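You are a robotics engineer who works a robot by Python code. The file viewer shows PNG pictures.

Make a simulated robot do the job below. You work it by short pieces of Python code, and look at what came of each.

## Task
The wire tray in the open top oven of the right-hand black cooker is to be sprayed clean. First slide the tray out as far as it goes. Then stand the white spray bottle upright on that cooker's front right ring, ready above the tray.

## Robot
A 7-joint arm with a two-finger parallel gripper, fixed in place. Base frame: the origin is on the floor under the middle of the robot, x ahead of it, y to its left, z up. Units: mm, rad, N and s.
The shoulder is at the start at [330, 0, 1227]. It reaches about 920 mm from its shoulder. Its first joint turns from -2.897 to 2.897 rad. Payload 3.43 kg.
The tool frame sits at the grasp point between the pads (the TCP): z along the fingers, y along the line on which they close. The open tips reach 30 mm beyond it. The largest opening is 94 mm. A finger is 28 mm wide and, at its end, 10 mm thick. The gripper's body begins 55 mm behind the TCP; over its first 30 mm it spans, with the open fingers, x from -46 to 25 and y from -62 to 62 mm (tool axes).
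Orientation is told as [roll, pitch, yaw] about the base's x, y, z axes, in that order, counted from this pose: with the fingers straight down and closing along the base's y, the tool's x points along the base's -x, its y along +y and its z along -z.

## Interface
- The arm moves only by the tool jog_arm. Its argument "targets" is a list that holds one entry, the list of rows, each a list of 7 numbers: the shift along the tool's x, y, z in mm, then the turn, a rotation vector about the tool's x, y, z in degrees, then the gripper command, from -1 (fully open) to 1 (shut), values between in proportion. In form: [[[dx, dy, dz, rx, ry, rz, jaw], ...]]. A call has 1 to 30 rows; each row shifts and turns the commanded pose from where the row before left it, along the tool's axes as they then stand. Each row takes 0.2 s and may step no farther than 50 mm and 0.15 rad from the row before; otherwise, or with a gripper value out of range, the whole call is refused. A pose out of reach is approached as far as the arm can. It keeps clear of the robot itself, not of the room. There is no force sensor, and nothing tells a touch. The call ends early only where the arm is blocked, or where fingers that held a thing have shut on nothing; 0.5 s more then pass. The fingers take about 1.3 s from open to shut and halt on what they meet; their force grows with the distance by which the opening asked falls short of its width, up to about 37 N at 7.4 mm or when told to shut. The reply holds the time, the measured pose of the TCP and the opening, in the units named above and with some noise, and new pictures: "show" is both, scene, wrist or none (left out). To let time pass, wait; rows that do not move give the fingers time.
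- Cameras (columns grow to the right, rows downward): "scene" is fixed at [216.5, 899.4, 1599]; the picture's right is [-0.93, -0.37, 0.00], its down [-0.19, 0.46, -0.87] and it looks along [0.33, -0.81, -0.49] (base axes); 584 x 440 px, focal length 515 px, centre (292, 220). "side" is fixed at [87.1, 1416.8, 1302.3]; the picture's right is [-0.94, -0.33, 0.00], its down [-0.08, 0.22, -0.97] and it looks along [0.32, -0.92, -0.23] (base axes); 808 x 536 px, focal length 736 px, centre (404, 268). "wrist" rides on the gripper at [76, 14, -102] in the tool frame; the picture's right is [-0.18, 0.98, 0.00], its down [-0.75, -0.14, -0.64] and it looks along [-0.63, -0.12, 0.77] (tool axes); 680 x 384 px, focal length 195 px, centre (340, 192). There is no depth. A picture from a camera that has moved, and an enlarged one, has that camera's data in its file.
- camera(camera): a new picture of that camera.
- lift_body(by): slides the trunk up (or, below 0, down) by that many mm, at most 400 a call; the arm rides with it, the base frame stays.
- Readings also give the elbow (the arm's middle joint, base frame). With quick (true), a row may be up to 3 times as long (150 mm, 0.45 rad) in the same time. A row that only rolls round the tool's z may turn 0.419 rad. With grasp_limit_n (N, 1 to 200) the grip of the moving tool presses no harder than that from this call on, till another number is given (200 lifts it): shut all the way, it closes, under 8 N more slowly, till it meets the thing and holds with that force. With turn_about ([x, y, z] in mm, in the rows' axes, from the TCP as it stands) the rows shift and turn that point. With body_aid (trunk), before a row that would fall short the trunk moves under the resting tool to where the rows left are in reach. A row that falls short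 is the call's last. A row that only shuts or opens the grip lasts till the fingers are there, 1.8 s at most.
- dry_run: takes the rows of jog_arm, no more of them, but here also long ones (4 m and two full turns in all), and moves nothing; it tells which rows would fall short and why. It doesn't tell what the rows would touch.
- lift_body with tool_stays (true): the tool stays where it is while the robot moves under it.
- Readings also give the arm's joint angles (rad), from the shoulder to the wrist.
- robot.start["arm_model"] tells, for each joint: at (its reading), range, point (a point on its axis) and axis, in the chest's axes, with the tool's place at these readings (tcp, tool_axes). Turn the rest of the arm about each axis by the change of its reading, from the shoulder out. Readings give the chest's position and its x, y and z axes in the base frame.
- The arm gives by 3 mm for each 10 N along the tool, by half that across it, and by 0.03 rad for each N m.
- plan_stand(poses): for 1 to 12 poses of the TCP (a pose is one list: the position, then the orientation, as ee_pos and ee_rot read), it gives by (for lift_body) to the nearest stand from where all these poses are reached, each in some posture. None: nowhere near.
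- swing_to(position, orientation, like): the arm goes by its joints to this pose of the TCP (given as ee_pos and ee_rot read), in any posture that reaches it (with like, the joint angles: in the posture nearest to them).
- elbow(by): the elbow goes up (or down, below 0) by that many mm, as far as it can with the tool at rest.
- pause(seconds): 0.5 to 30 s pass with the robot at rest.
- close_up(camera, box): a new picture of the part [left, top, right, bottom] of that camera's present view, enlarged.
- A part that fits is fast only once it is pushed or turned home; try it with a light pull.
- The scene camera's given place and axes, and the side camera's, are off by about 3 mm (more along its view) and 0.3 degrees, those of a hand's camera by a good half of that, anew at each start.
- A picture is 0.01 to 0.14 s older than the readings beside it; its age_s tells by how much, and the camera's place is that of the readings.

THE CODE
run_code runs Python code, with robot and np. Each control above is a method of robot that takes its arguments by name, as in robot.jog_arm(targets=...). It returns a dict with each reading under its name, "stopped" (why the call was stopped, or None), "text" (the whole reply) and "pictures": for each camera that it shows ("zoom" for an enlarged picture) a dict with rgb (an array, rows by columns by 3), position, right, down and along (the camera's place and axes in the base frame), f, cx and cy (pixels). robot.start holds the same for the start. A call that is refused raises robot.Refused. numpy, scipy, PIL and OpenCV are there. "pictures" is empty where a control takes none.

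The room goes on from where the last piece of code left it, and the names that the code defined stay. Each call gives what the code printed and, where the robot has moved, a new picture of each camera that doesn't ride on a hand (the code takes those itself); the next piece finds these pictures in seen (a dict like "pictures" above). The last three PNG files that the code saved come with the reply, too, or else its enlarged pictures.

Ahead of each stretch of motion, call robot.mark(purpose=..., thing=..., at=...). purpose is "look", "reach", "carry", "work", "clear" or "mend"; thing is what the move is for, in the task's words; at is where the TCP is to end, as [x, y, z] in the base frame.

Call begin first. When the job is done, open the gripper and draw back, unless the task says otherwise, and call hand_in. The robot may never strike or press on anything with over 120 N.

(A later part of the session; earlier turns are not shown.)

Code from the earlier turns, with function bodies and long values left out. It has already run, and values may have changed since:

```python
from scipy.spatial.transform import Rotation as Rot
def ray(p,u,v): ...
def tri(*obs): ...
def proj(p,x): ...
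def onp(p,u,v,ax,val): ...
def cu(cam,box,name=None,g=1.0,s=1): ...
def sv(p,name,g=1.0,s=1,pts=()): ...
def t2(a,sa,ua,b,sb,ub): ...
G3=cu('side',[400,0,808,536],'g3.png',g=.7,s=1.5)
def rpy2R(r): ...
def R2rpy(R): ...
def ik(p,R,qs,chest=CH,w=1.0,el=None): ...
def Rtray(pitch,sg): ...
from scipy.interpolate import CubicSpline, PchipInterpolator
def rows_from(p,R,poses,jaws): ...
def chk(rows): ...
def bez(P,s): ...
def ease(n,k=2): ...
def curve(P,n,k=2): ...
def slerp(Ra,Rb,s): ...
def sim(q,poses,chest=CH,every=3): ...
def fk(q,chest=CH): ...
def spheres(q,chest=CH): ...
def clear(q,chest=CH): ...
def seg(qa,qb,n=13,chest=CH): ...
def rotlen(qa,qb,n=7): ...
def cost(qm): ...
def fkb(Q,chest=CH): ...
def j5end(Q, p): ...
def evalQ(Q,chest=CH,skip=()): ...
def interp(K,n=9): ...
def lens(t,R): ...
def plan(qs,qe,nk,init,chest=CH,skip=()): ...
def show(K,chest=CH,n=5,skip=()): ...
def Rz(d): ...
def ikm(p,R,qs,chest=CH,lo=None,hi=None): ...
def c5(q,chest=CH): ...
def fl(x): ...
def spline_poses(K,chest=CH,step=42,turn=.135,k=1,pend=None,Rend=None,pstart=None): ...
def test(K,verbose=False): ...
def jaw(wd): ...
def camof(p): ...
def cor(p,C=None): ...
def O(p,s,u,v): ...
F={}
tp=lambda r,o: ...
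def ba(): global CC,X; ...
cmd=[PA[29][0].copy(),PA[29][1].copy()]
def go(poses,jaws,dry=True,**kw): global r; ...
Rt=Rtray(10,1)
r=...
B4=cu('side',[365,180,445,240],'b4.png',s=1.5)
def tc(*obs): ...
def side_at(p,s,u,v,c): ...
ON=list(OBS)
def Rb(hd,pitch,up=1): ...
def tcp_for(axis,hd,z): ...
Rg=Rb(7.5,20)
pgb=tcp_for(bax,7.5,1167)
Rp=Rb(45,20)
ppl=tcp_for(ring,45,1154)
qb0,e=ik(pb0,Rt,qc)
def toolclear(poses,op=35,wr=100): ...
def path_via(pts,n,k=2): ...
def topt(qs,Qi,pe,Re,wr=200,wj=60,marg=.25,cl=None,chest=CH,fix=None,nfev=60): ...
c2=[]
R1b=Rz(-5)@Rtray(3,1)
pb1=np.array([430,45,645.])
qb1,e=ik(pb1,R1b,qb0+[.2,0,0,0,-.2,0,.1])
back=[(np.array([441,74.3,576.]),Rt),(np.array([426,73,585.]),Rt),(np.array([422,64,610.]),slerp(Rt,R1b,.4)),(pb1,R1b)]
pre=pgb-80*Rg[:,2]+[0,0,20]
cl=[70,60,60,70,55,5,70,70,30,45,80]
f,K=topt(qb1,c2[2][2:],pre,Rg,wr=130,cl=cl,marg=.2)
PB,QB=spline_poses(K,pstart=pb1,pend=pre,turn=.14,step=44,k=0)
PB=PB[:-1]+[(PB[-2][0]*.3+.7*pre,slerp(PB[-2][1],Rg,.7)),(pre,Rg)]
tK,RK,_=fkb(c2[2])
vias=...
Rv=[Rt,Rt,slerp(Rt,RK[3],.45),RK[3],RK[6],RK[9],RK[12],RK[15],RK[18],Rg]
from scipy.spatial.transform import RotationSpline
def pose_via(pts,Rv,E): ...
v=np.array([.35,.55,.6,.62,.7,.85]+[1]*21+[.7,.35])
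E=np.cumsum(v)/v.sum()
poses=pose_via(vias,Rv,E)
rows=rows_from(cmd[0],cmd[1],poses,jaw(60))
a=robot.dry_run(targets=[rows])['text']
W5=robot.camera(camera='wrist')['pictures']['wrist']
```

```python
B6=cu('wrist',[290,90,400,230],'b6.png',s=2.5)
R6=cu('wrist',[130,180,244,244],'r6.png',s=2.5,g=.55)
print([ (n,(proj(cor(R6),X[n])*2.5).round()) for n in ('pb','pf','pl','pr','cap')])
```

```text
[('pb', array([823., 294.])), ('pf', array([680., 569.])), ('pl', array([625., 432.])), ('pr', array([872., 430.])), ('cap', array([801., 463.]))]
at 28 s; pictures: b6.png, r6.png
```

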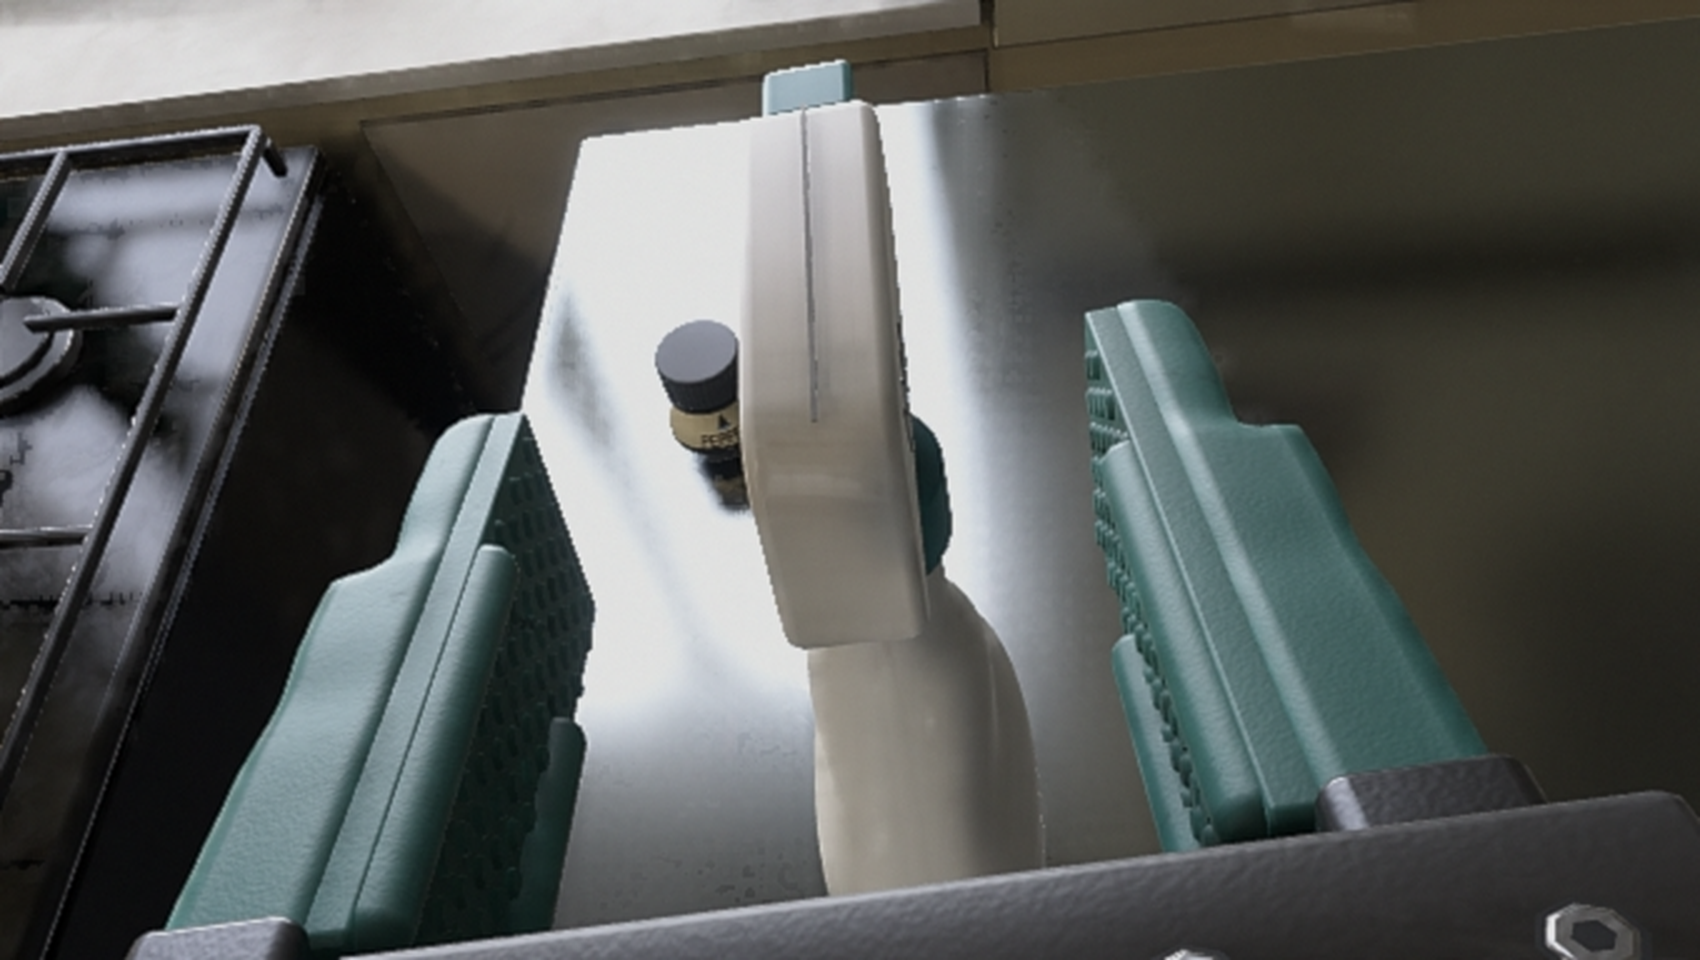

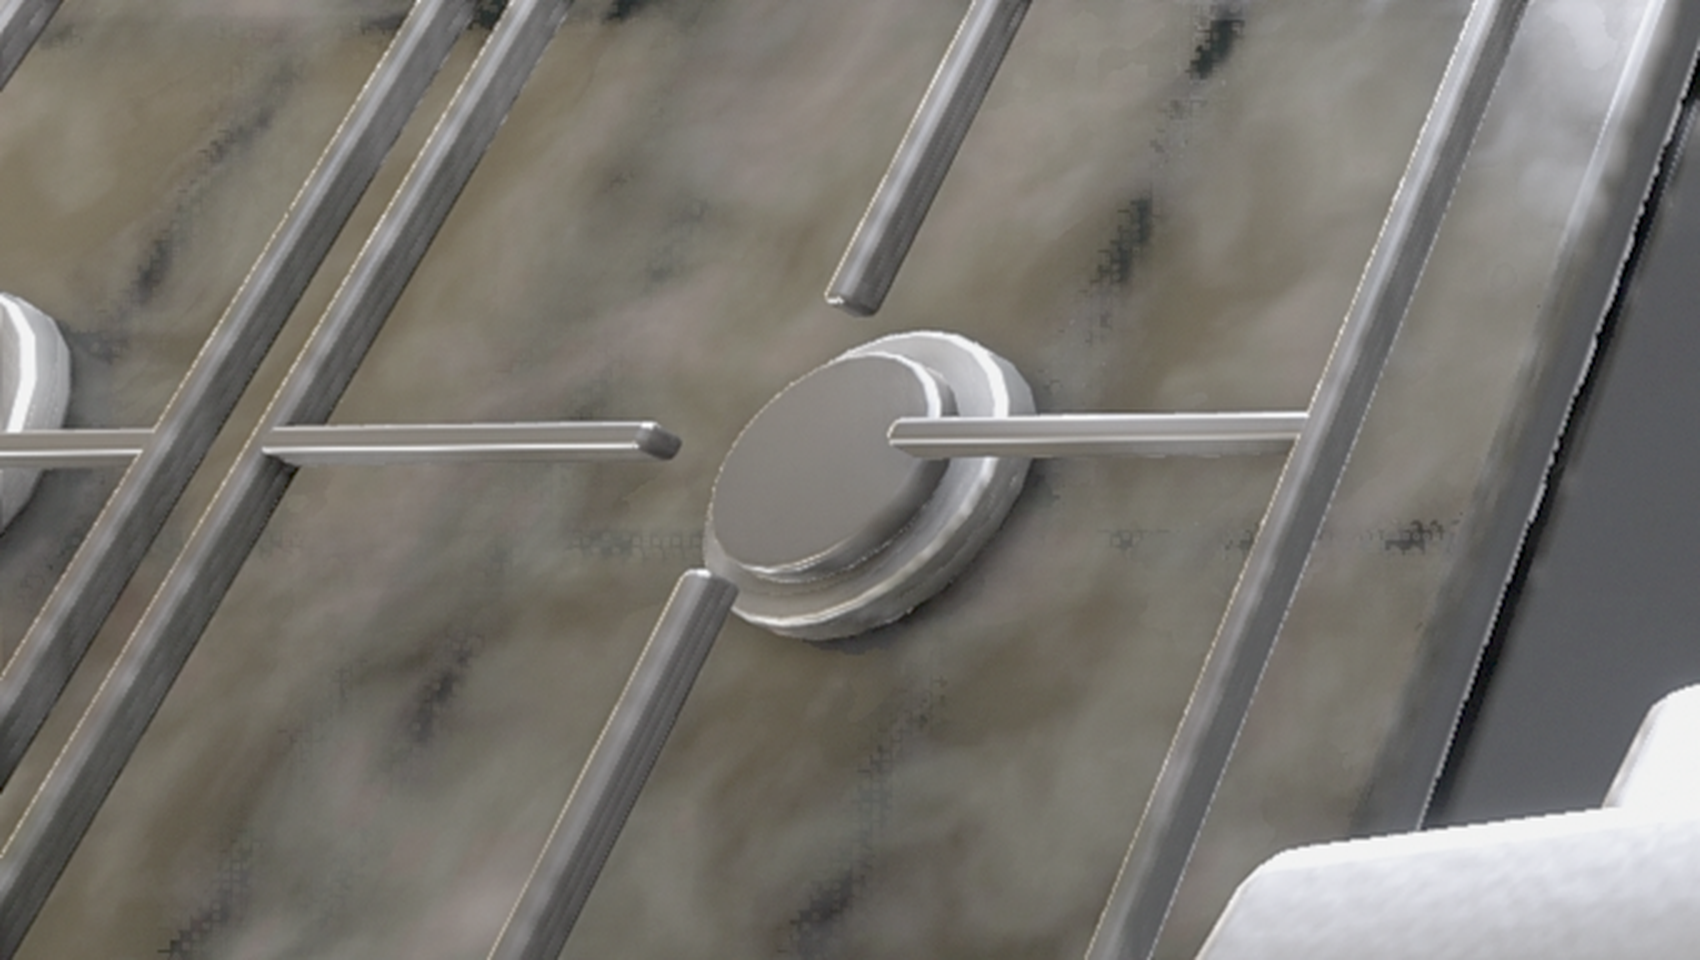

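```python
for n,uv in dict(pb=(835,297),pf=(697,573),pl=(645,432),pr=(897,430),cap=(822,462)).items(): F[n].append(O(R6,2.5,*uv))
F['nt'].append(O(B6,2.5,764,73))
ba()
for n in ['r1t','r4t','nt','trig','colb','750','pb','pf','pl','pr','cap']: print(n,X[n].round(1))
s1=onp(cor(B6),805/2.5,112/2.5,2,1180);s2=onp(cor(B6),815/2.5,420/2.5,2,1178.5);print(s1,s2,np.degrees(np.arctan2(*(s1-s2)[1::-1])))
print('seam y at axis',np.interp(X['colb'][0],[s2[0],s1[0]],[s2[1],s1[1]]))
print('head w',onp(cor(B6),740/2.5,400/2.5,2,1177),onp(cor(B6),893/2.5,385/2.5,2,1177))
print('ring',np.mean([X[n] for n in('pb','pf','pl','pr')],0))
print('pepper',tc(O(B6,2.5,697,352),O(G3,1.5,486,327)))
print('base front',onp(cor(B4),570/1.5,691/1.5,1,X['750'][1]-4))
```

```text
[[-2.095 -2.342  3.286  0.388 -0.111 -0.064]
 [-1.138 -1.219  2.93   0.024 -0.051 -0.135]
 [-0.343  0.232  0.178 -0.063  0.038  0.097]] 1.264395026999044 18.124016525619158
r1t [ 790.3 -573.2 1166.4]
r4t [ 772.7 -575.2 1166.8]
nt [ 846.4 -573.1 1175.2]
trig [ 830.6 -580.9 1109.3]
colb [ 790.8 -588.  1116.4]
750 [ 786.8 -555.9  926.7]
pb [864.9 -70.4 896.4]
pf [807.2 -69.9 896.2]
pl [836.1 -40.9 895.9]
pr [836.  -99.1 895.9]
cap [834.9 -69.7 883.1]
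[ 827.6 -582.8 1180. ] [ 762.3 -588.7 1178.5] 5.162782526245441
seam y at axis -586.1262080328167
head w [ 768.4 -576.8 1177. ] [ 769.3 -599.4 1177. ]
ring [836.045 -70.057 896.103]
pepper (array([1001.8, -485.9,  950. ]), [1.4, 1.4])
base front [ 787.7 -559.9  910. ]
at 28 s; pictures: none, as the robot has not moved
```

```python
bax=np.array([790.8,-586.6,0]);ring=np.array([836.0,-70.0,896.1])
def tcp_for(axis,hd,z): return np.r_[axis[:2],z]-5*Rz(hd)[:,0]
Rg=Rb(6.0,20);pgb=tcp_for(bax,6.0,1165)
ps=curve([cmd[0],pgb-30*Rg[:,2]+[0,0,2],pgb],7,2)
robot.mark(purpose='reach',thing='white spray bottle',at=fl(pgb))
go([(p,slerp(cmd[1],Rg,e)) for p,e in zip(ps,ease(7))],jaw(60))
B7a=cu('wrist',[260,40,440,250],'b7a.png',s=2)
if r['stopped'] is None and np.linalg.norm(np.array(r['ee_pos'])-pgb)<3:
    go([(pgb,Rg)],1,dry=False);st6=r
B7=cu('wrist',[260,40,440,250],'b7.png',s=2)
B8=cu('side',[350,120,530,240],'b8.png',s=1.5)
B8b=cu('side',[365,180,445,240])
```

```text
n 7 max step 19.3 max turn 0.005
every row is in reach
clock: 30.1
ee_pos: [786.9, -587.8, 1164.8]
ee_rot: [0.006, 1.222, -3.027]
width: 59.7
joint angles: [1.162, 1.11, -0.091, 1.159, 1.15, -1.499, 2.354]
elbow: [473.5, -321.2, 1095.5]
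 stopped: None chest [330.5, 0.0, 1228.4]
pos err [ 1.1 -0.7 -0.2] rot err deg [-0.12 -0.03  0.24]
n 1 max step 0.0 max turn 0.0
clock: 31.4
ee_pos: [786.7, -587.3, 1165.0]
ee_rot: [-0.002, 1.225, -3.038]
width: 28.4
joint angles: [1.176, 1.108, -0.119, 1.162, 1.171, -1.487, 2.363]
elbow: [469.3, -320.9, 1096.4]
 stopped: None chest [330.4, 0.1, 1228.2]
pos err [ 0.9 -0.2  0. ] rot err deg [ 0.06 -0.18  0.04]
at 31 s; pictures: scene, side, b7a.png, b7.png, b8.png
```

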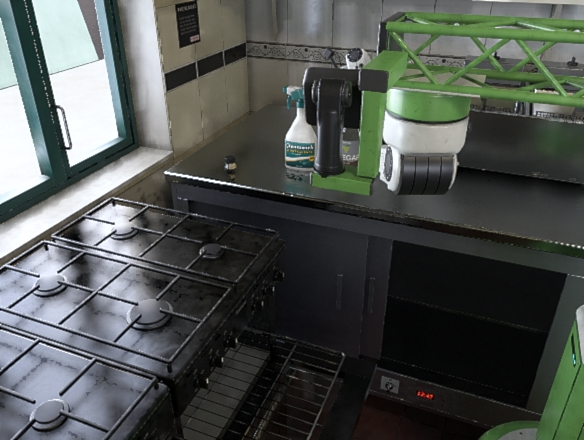

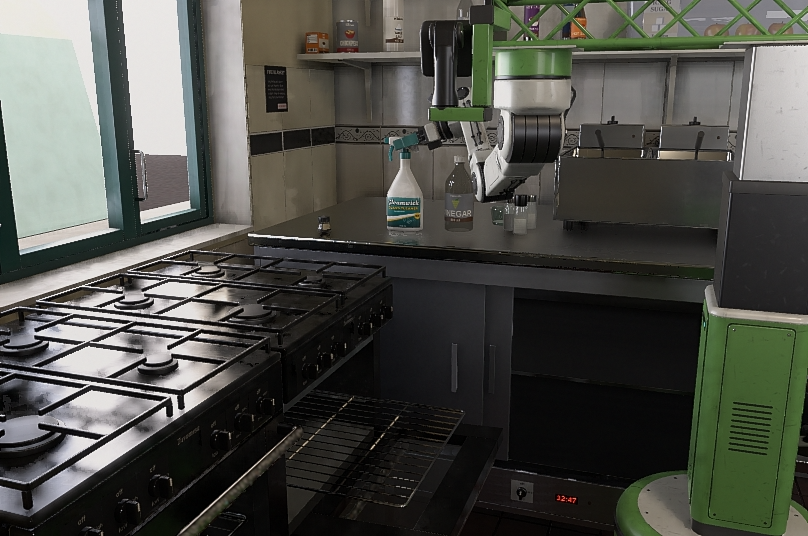

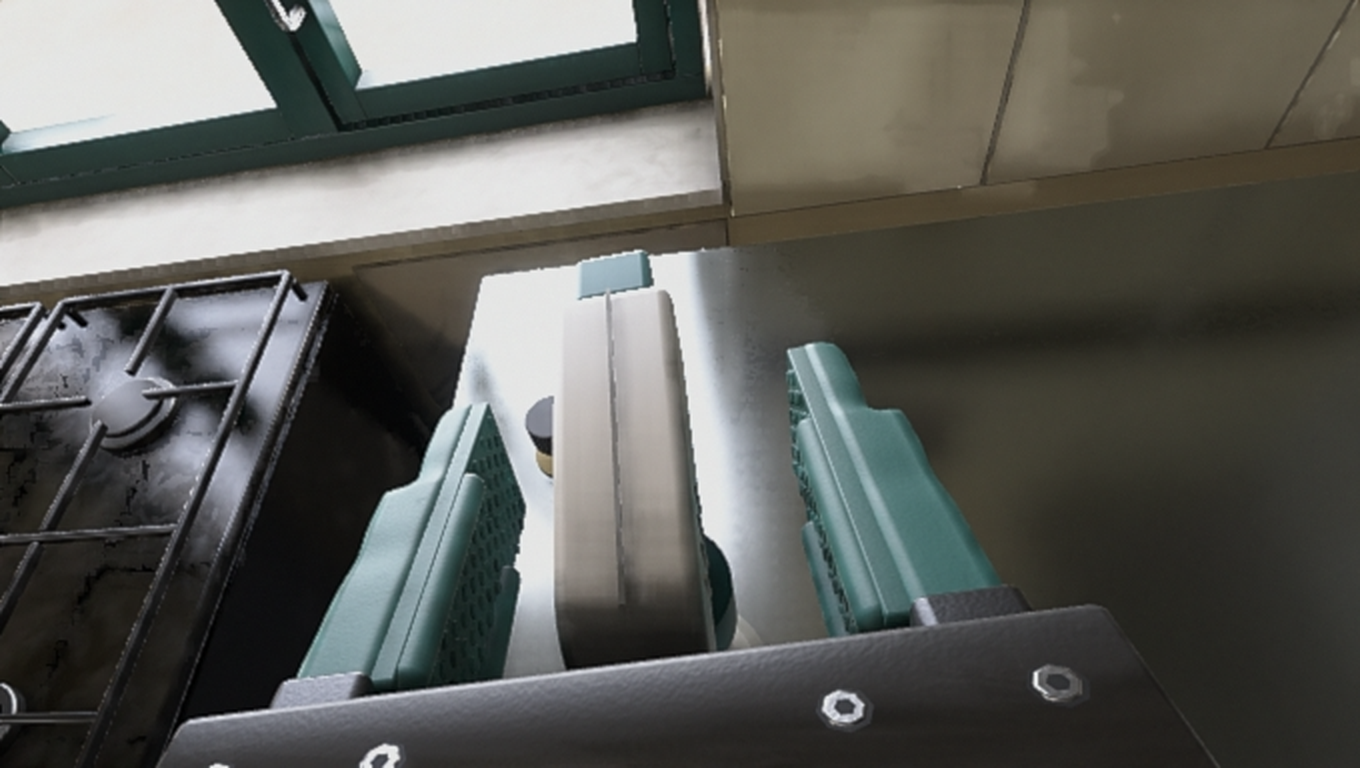

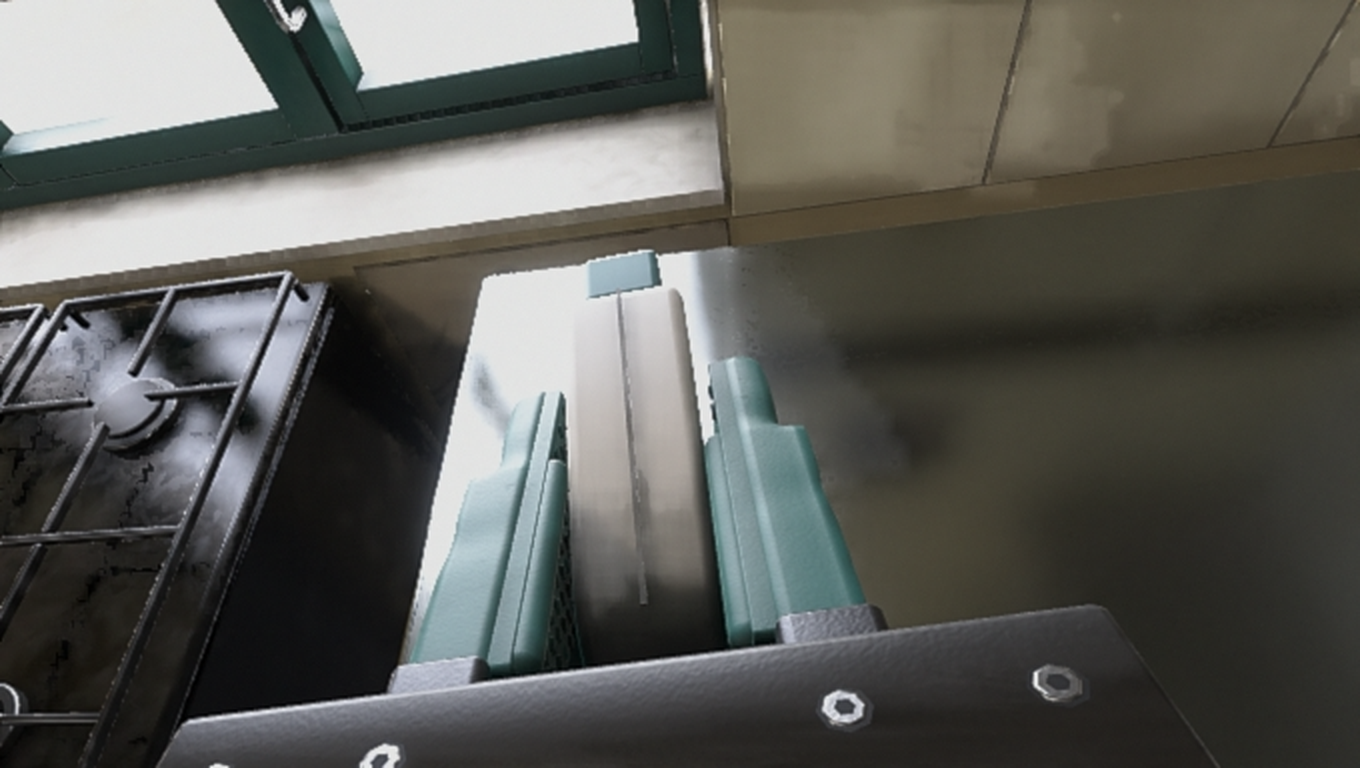

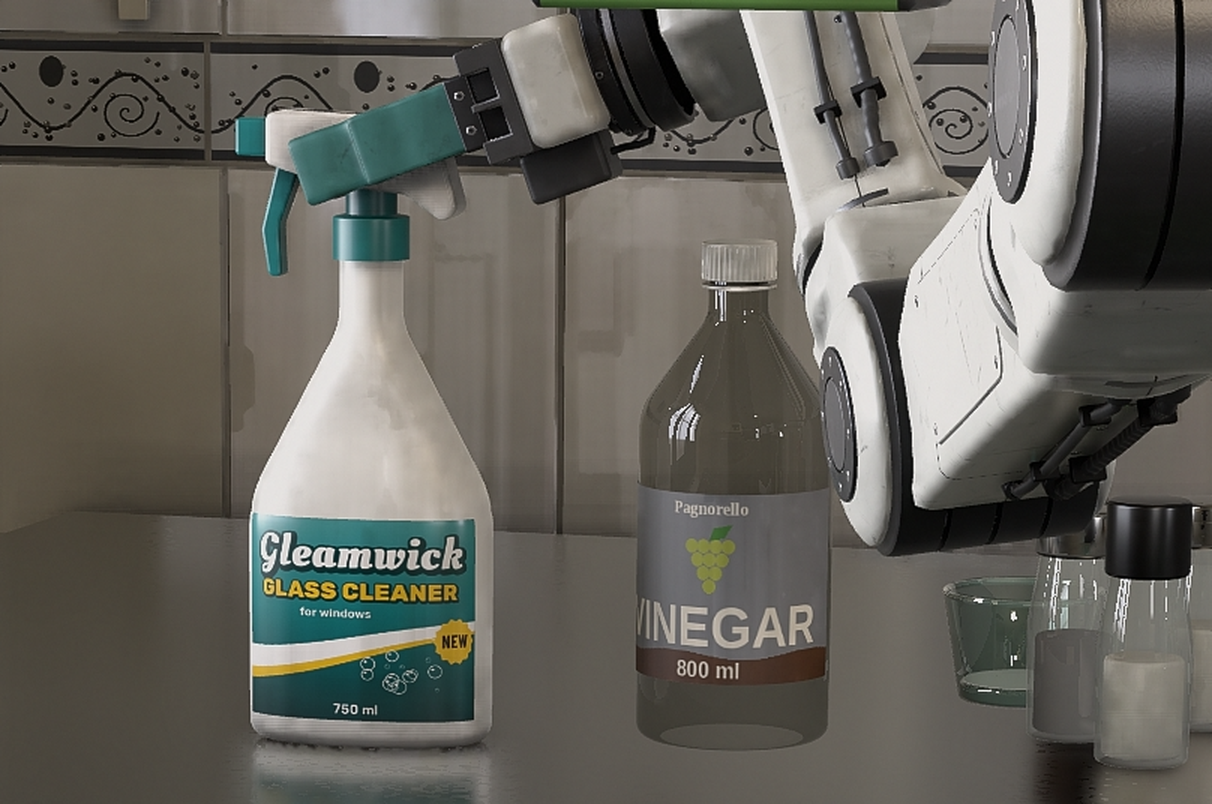

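```python
Rp=Rb(45,20);ppl=tcp_for(ring,45,1152.0)
hov=ppl+[0,0,12]
n=26
ps=curve([pgb,pgb+[0,0,70],pgb+[5,60,55],hov+[-5,-60,50],hov+[0,0,50],hov],n,4)
poses=[(p,Rb(6+39*float(np.clip((e-.06)/.85,0,1)),20)) for p,e in zip(ps,ease(n,4))]
print(np.round(ps)[[0,1,2,3,4,6,10,15,20,22,24,25]])
print(robot.dry_run(targets=[rows_from(cmd[0],cmd[1],poses+[(ppl-[0,0,3],Rp),(ppl-60*Rp[:,2]+[0,0,50],Rp)],1)])['text'])
robot.mark(purpose='carry',thing='white spray bottle',at=fl(ppl))
go(poses,1);st7=r
C1=cu('side',[260,245,400,325],'c1.png',g=.8,s=1.5)
C2=cu('scene',[165,195,265,270],'c2.png',g=1,s=2)
C3=cu('side',[220,140,440,300],'c3.png',g=.8,s=1.5)
```

```text
[[ 786. -587. 1170.]
 [ 786. -585. 1180.]
 [ 787. -578. 1193.]
 [ 788. -561. 1204.]
 [ 790. -536. 1210.]
 [ 795. -486. 1215.]
 [ 804. -384. 1217.]
 [ 816. -258. 1213.]
 [ 827. -132. 1202.]
 [ 831.  -88. 1189.]
 [ 832.  -74. 1169.]
 [ 832.  -74. 1164.]]
every row is in reach
n 26 max step 25.5 max turn 0.036
every row is in reach
clock: 37.5
ee_pos: [833.0, -74.2, 1162.6]
ee_rot: [-0.012, 1.215, -2.37]
width: 28.3
joint angles: [0.744, 0.618, -0.328, 2.278, 1.241, -1.662, 2.944]
elbow: [518.9, -155.2, 941.3]
 stopped: None chest [330.7, -0.2, 1226.2]
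pos err [ 0.5 -0.7 -1.4] rot err deg [-0.1   0.44 -0.15]
at 38 s; pictures: scene, side, c1.png, c2.png, c3.png
```

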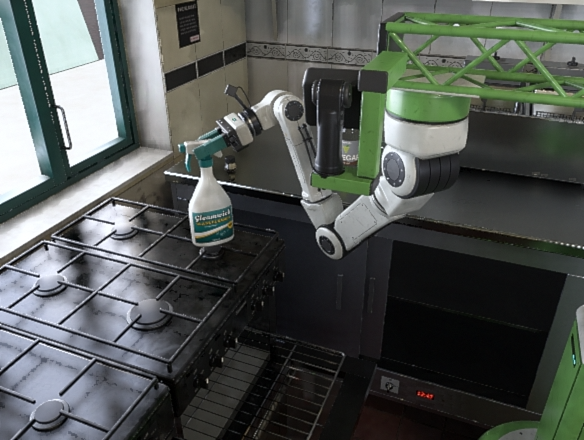

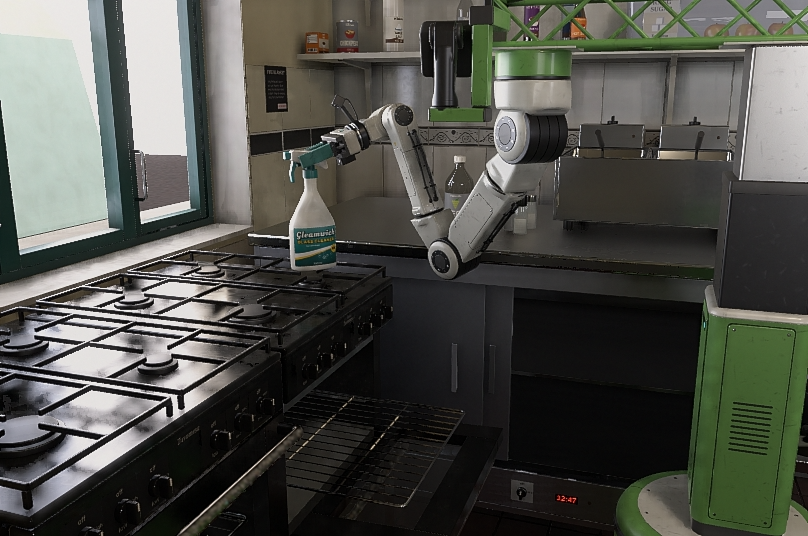

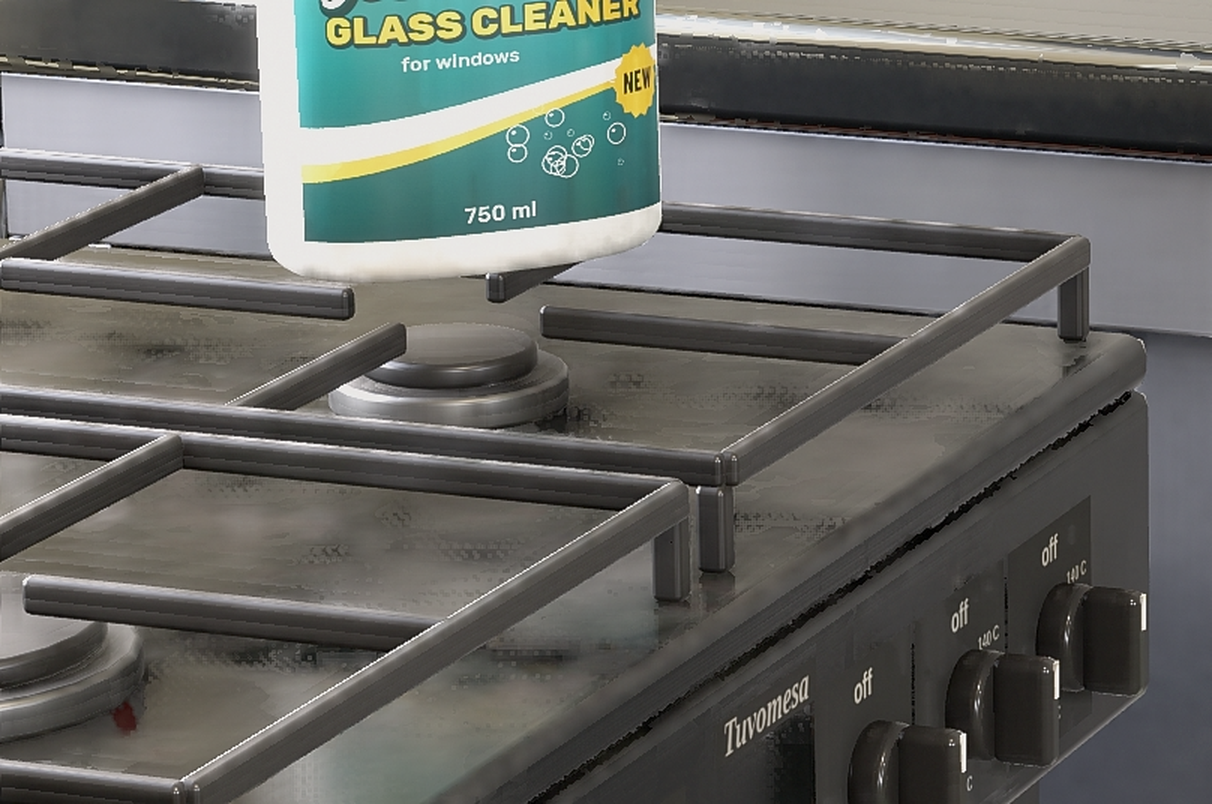

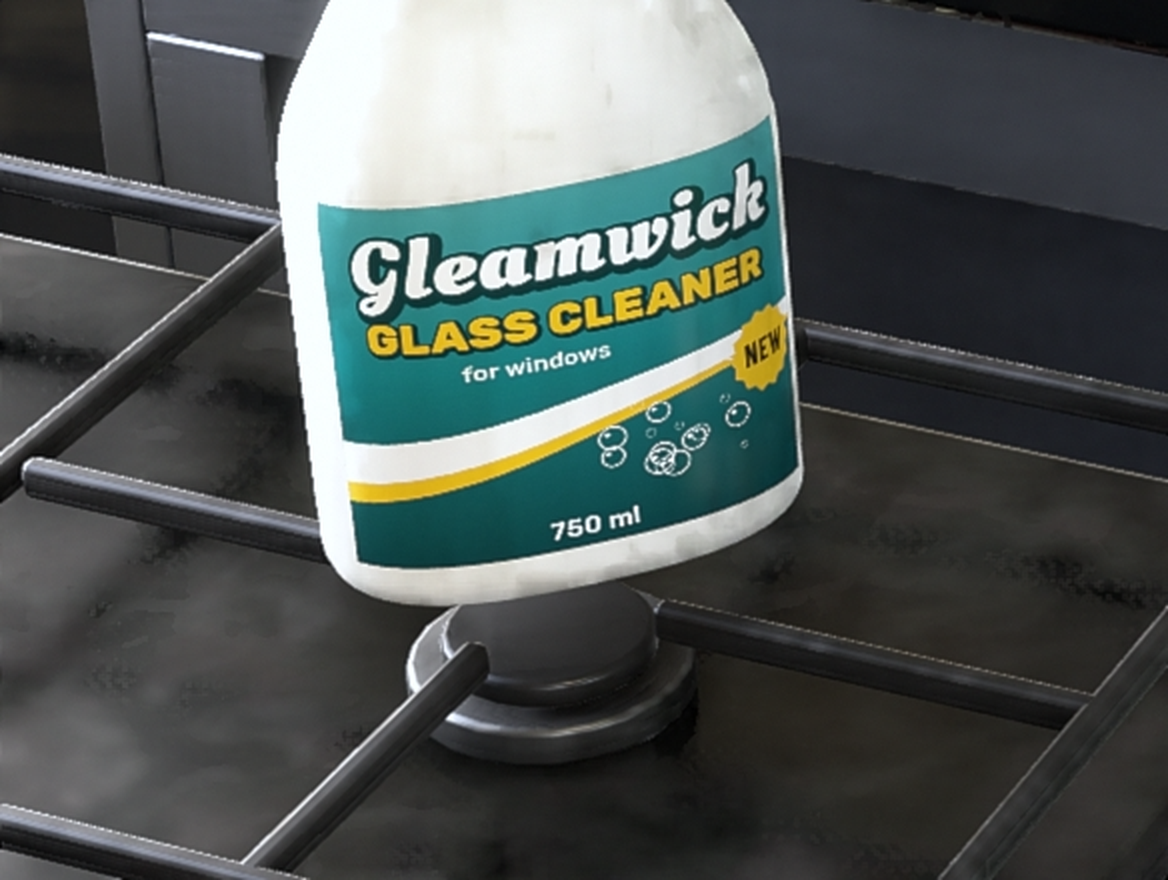

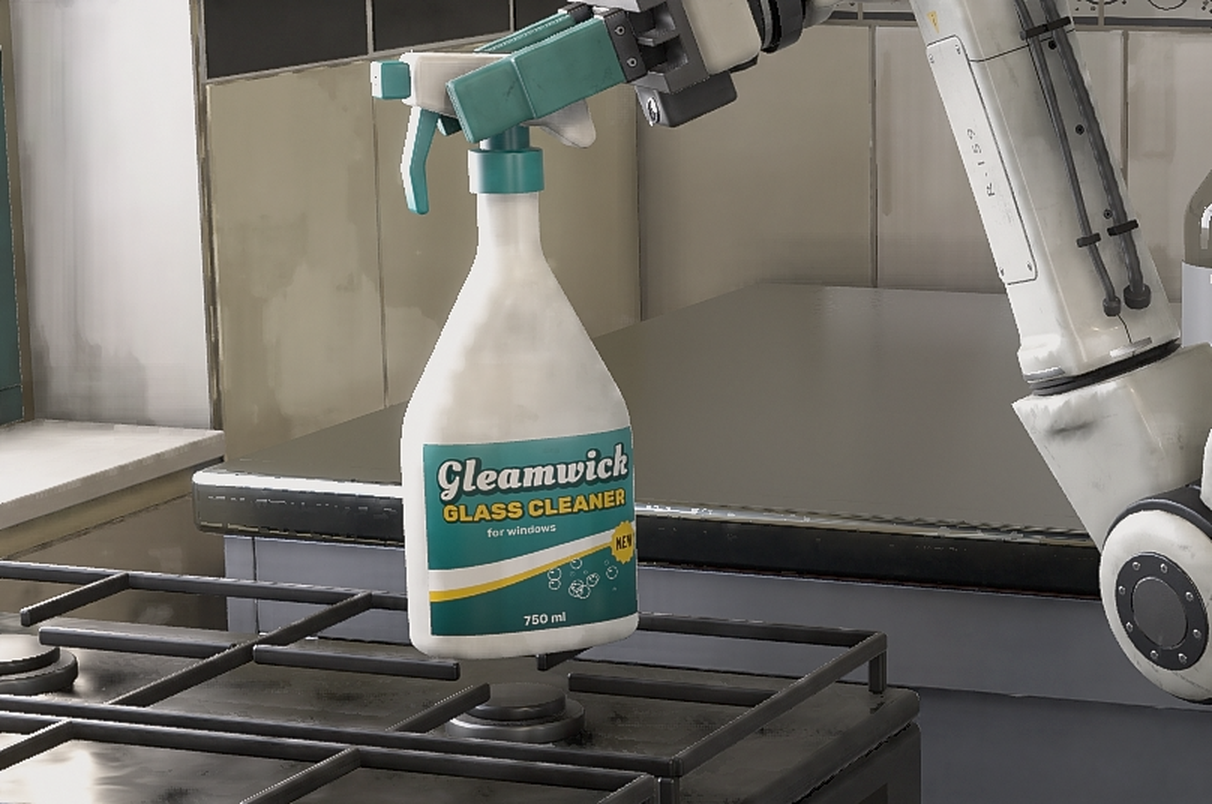

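```python
C4=cu('scene',[160,125,250,193],'c4.png',g=1,s=2)
C5=cu('side',[270,135,360,195],'c5.png',g=1,s=1.5)
C6=cu('side',[270,218,360,278],'c6.png',g=1,s=1.5)
for z in (1005,1020): print('thick',onp(cor(B6),817/2.5,800/2.5,2,z),onp(cor(B6),1040/2.5,790/2.5,2,z))
print('thick base',onp(cor(B6),1046/2.5,860/2.5,2,915))
for n,a_,b_ in [('750',(501,212),(596,524)),('NEW',(636,79),(763,347)),('BL',(305,241),(358,564)),('BR',(659,202),(798,467)),('dot',(621,162),(744,443))]:
    print(n,tc(O(C1,1.5,*a_),O(C2,2,*b_)))
print('prongs 2-view',np.mean([tc(*F[n][:2])[0] for n in('pb','pf','pl','pr')],0))
print('old 2-view',[tc(*F[n][:2]) for n in('r1t','r1b','750','NEW')])
```

```text
thick [ 784.8 -557.3 1005. ] [ 786.9 -615.6 1005. ]
thick [ 777.8 -560.4 1020. ] [ 779.7 -616.  1020. ]
thick base [ 805.  -615.3  915. ]
750 (array([810.5, -51.8, 925.7]), [0.0, 0.0])
NEW (array([787.1, -87. , 955.9]), [0.2, 0.2])
BL (array([854.5, -26.2, 920.1]), [0.0, 0.0])
BR (array([785.8, -96.8, 920.6]), [0.0, 0.0])
dot (array([789.4, -80.8, 934.7]), [0.2, 0.2])
prongs 2-view [835.625 -69.275 896.45 ]
old 2-view [(array([ 790.1, -572.5, 1166.5]), [0.1, 0.1]), (array([ 792.3, -572.8, 1155.1]), [0.1, 0.1]), (array([ 786.7, -555.6,  926.8]), [0.0, 0.0]), (array([ 745.4, -566.2,  956.8]), [0.2, 0.2])]
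at 38 s; pictures: c4.png, c5.png, c6.png
```

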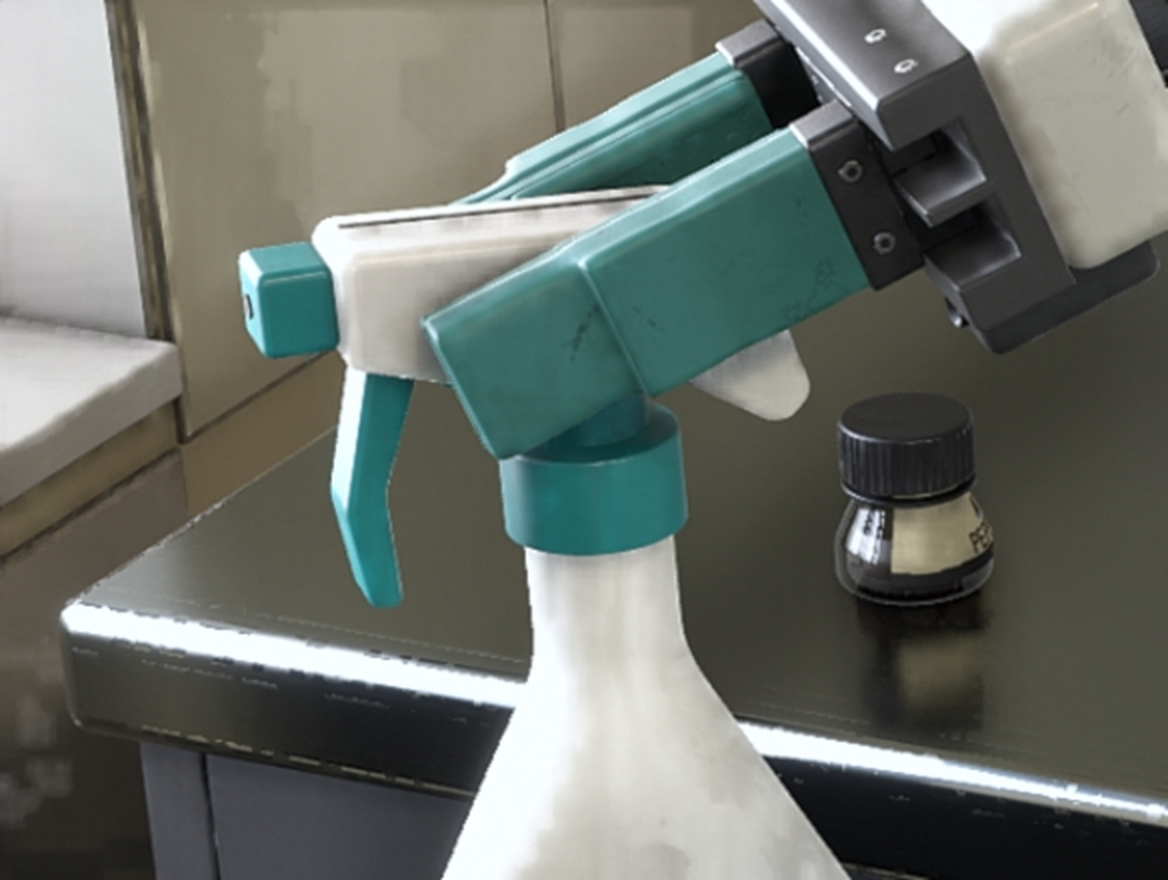

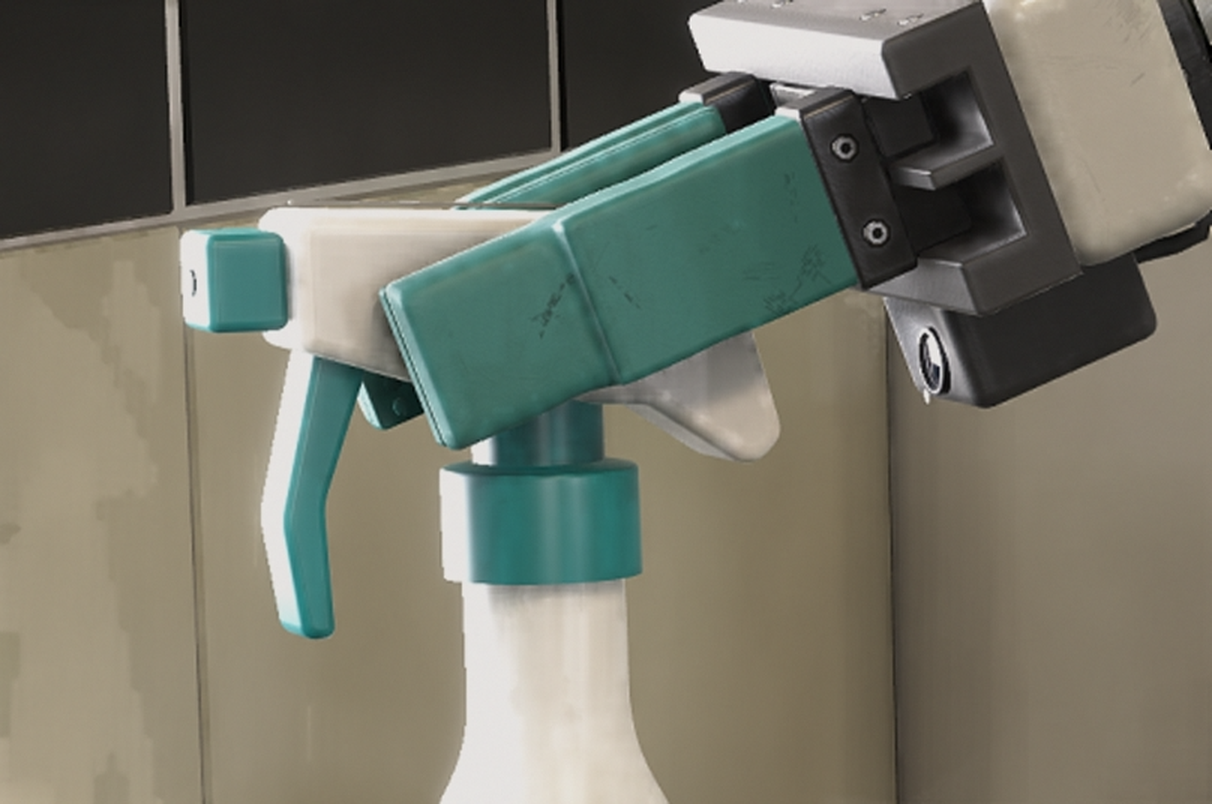

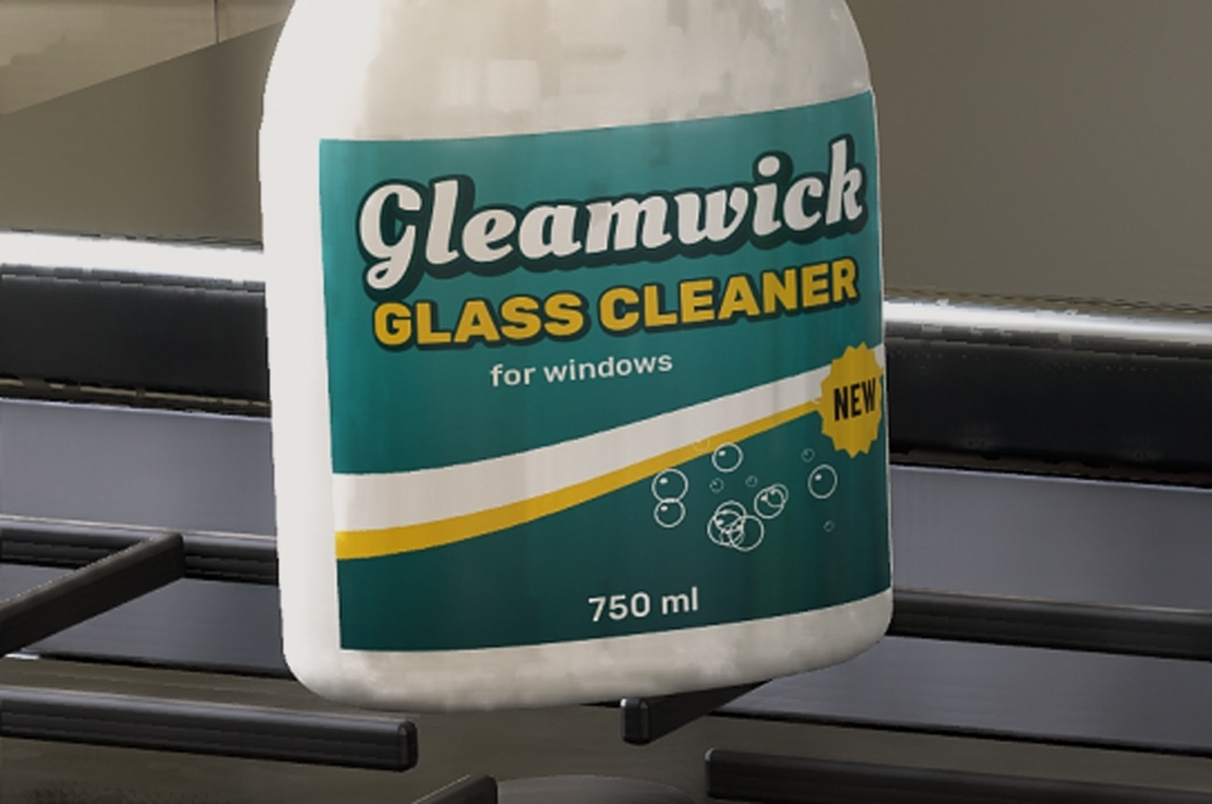

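```python
col=tc(O(C5,1.5,543,575),O(C4,2,597,526));print('collar',col)
TL=tc(O(C6,1.5,320,139),O(C2,2,317,204))[0];BL=tc(O(C6,1.5,342,649),O(C2,2,358,564))[0];TR=tc(O(C6,1.5,871,90),O(C2,2,769,116))[0];BR=tc(O(C6,1.5,889,585),O(C2,2,798,467))[0]
m=tc(O(C6,1.5,644,604),O(C2,2,596,524))[0];print(TL,BL,TR,BR,m)
u=(TL+BL-TR-BR);u/=np.linalg.norm(u);nrm=np.array([-u[1],u[0],0]);bc=m-29.4*nrm
axv=col[0]-bc;axv/=np.linalg.norm(axv);print('heading',np.degrees(np.arctan2(u[1],u[0])),'base centre',bc,'tilt along',np.degrees(axv[:2]@u[:2]),'across',np.degrees(axv@nrm))
print('nozzle',tc(O(C5,1.5,193,282),O(C4,2,249,306)))
```

```text
collar (array([ 833.2,  -71.4, 1115.1]), [0.2, 0.2])
[ 855.9  -27.5 1006.7] [854.4 -26.3 920. ] [ 786.9  -96.  1007.7] [785.2 -95.5 921.5] [810.6 -52.  925.6]
heading 44.89616579052449 base centre [831.35  -72.825 925.6  ] tilt along 0.7003064844732296 across -0.0897085972650627
nozzle (array([ 876.4,  -33.1, 1165.4]), [0.1, 0.1])
at 38 s; pictures: none, as the robot has not moved
```

```python
Rp2=Rb(45,19.4);pf=hov+[2.0,1.5,-12.5]
robot.mark(purpose='carry',thing='white spray bottle',at=fl(pf))
poses=[(hov+[2*a,1.5*a,-12.5*b],slerp(Rp,Rp2,a)) for a,b in((.45,.2),(.85,.45),(1,.67),(1,.85),(1,1))]
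go(poses,1)
C1=cu('side',[260,245,400,325],'c1.png',g=.8,s=1.5)
C2=cu('scene',[165,195,265,270],'c2.png',g=1,s=2)
C6=cu('side',[270,228,360,288],'c6.png',g=1,s=1.5)
```

```text
n 5 max step 3.3 max turn 0.005
every row is in reach
clock: 38.8
ee_pos: [835.0, -72.1, 1152.5]
ee_rot: [0.012, 1.231, -2.348]
width: 28.4
joint angles: [0.742, 0.586, -0.328, 2.274, 1.227, -1.641, 2.904]
elbow: [511.6, -150.0, 936.5]
 stopped: None chest [330.6, -0.1, 1226.4]
pos err [ 0.5 -0.1  1. ] rot err deg [-0.21 -0.11 -0.18]
at 39 s; pictures: scene, side, c1.png, c2.png, c6.png
```

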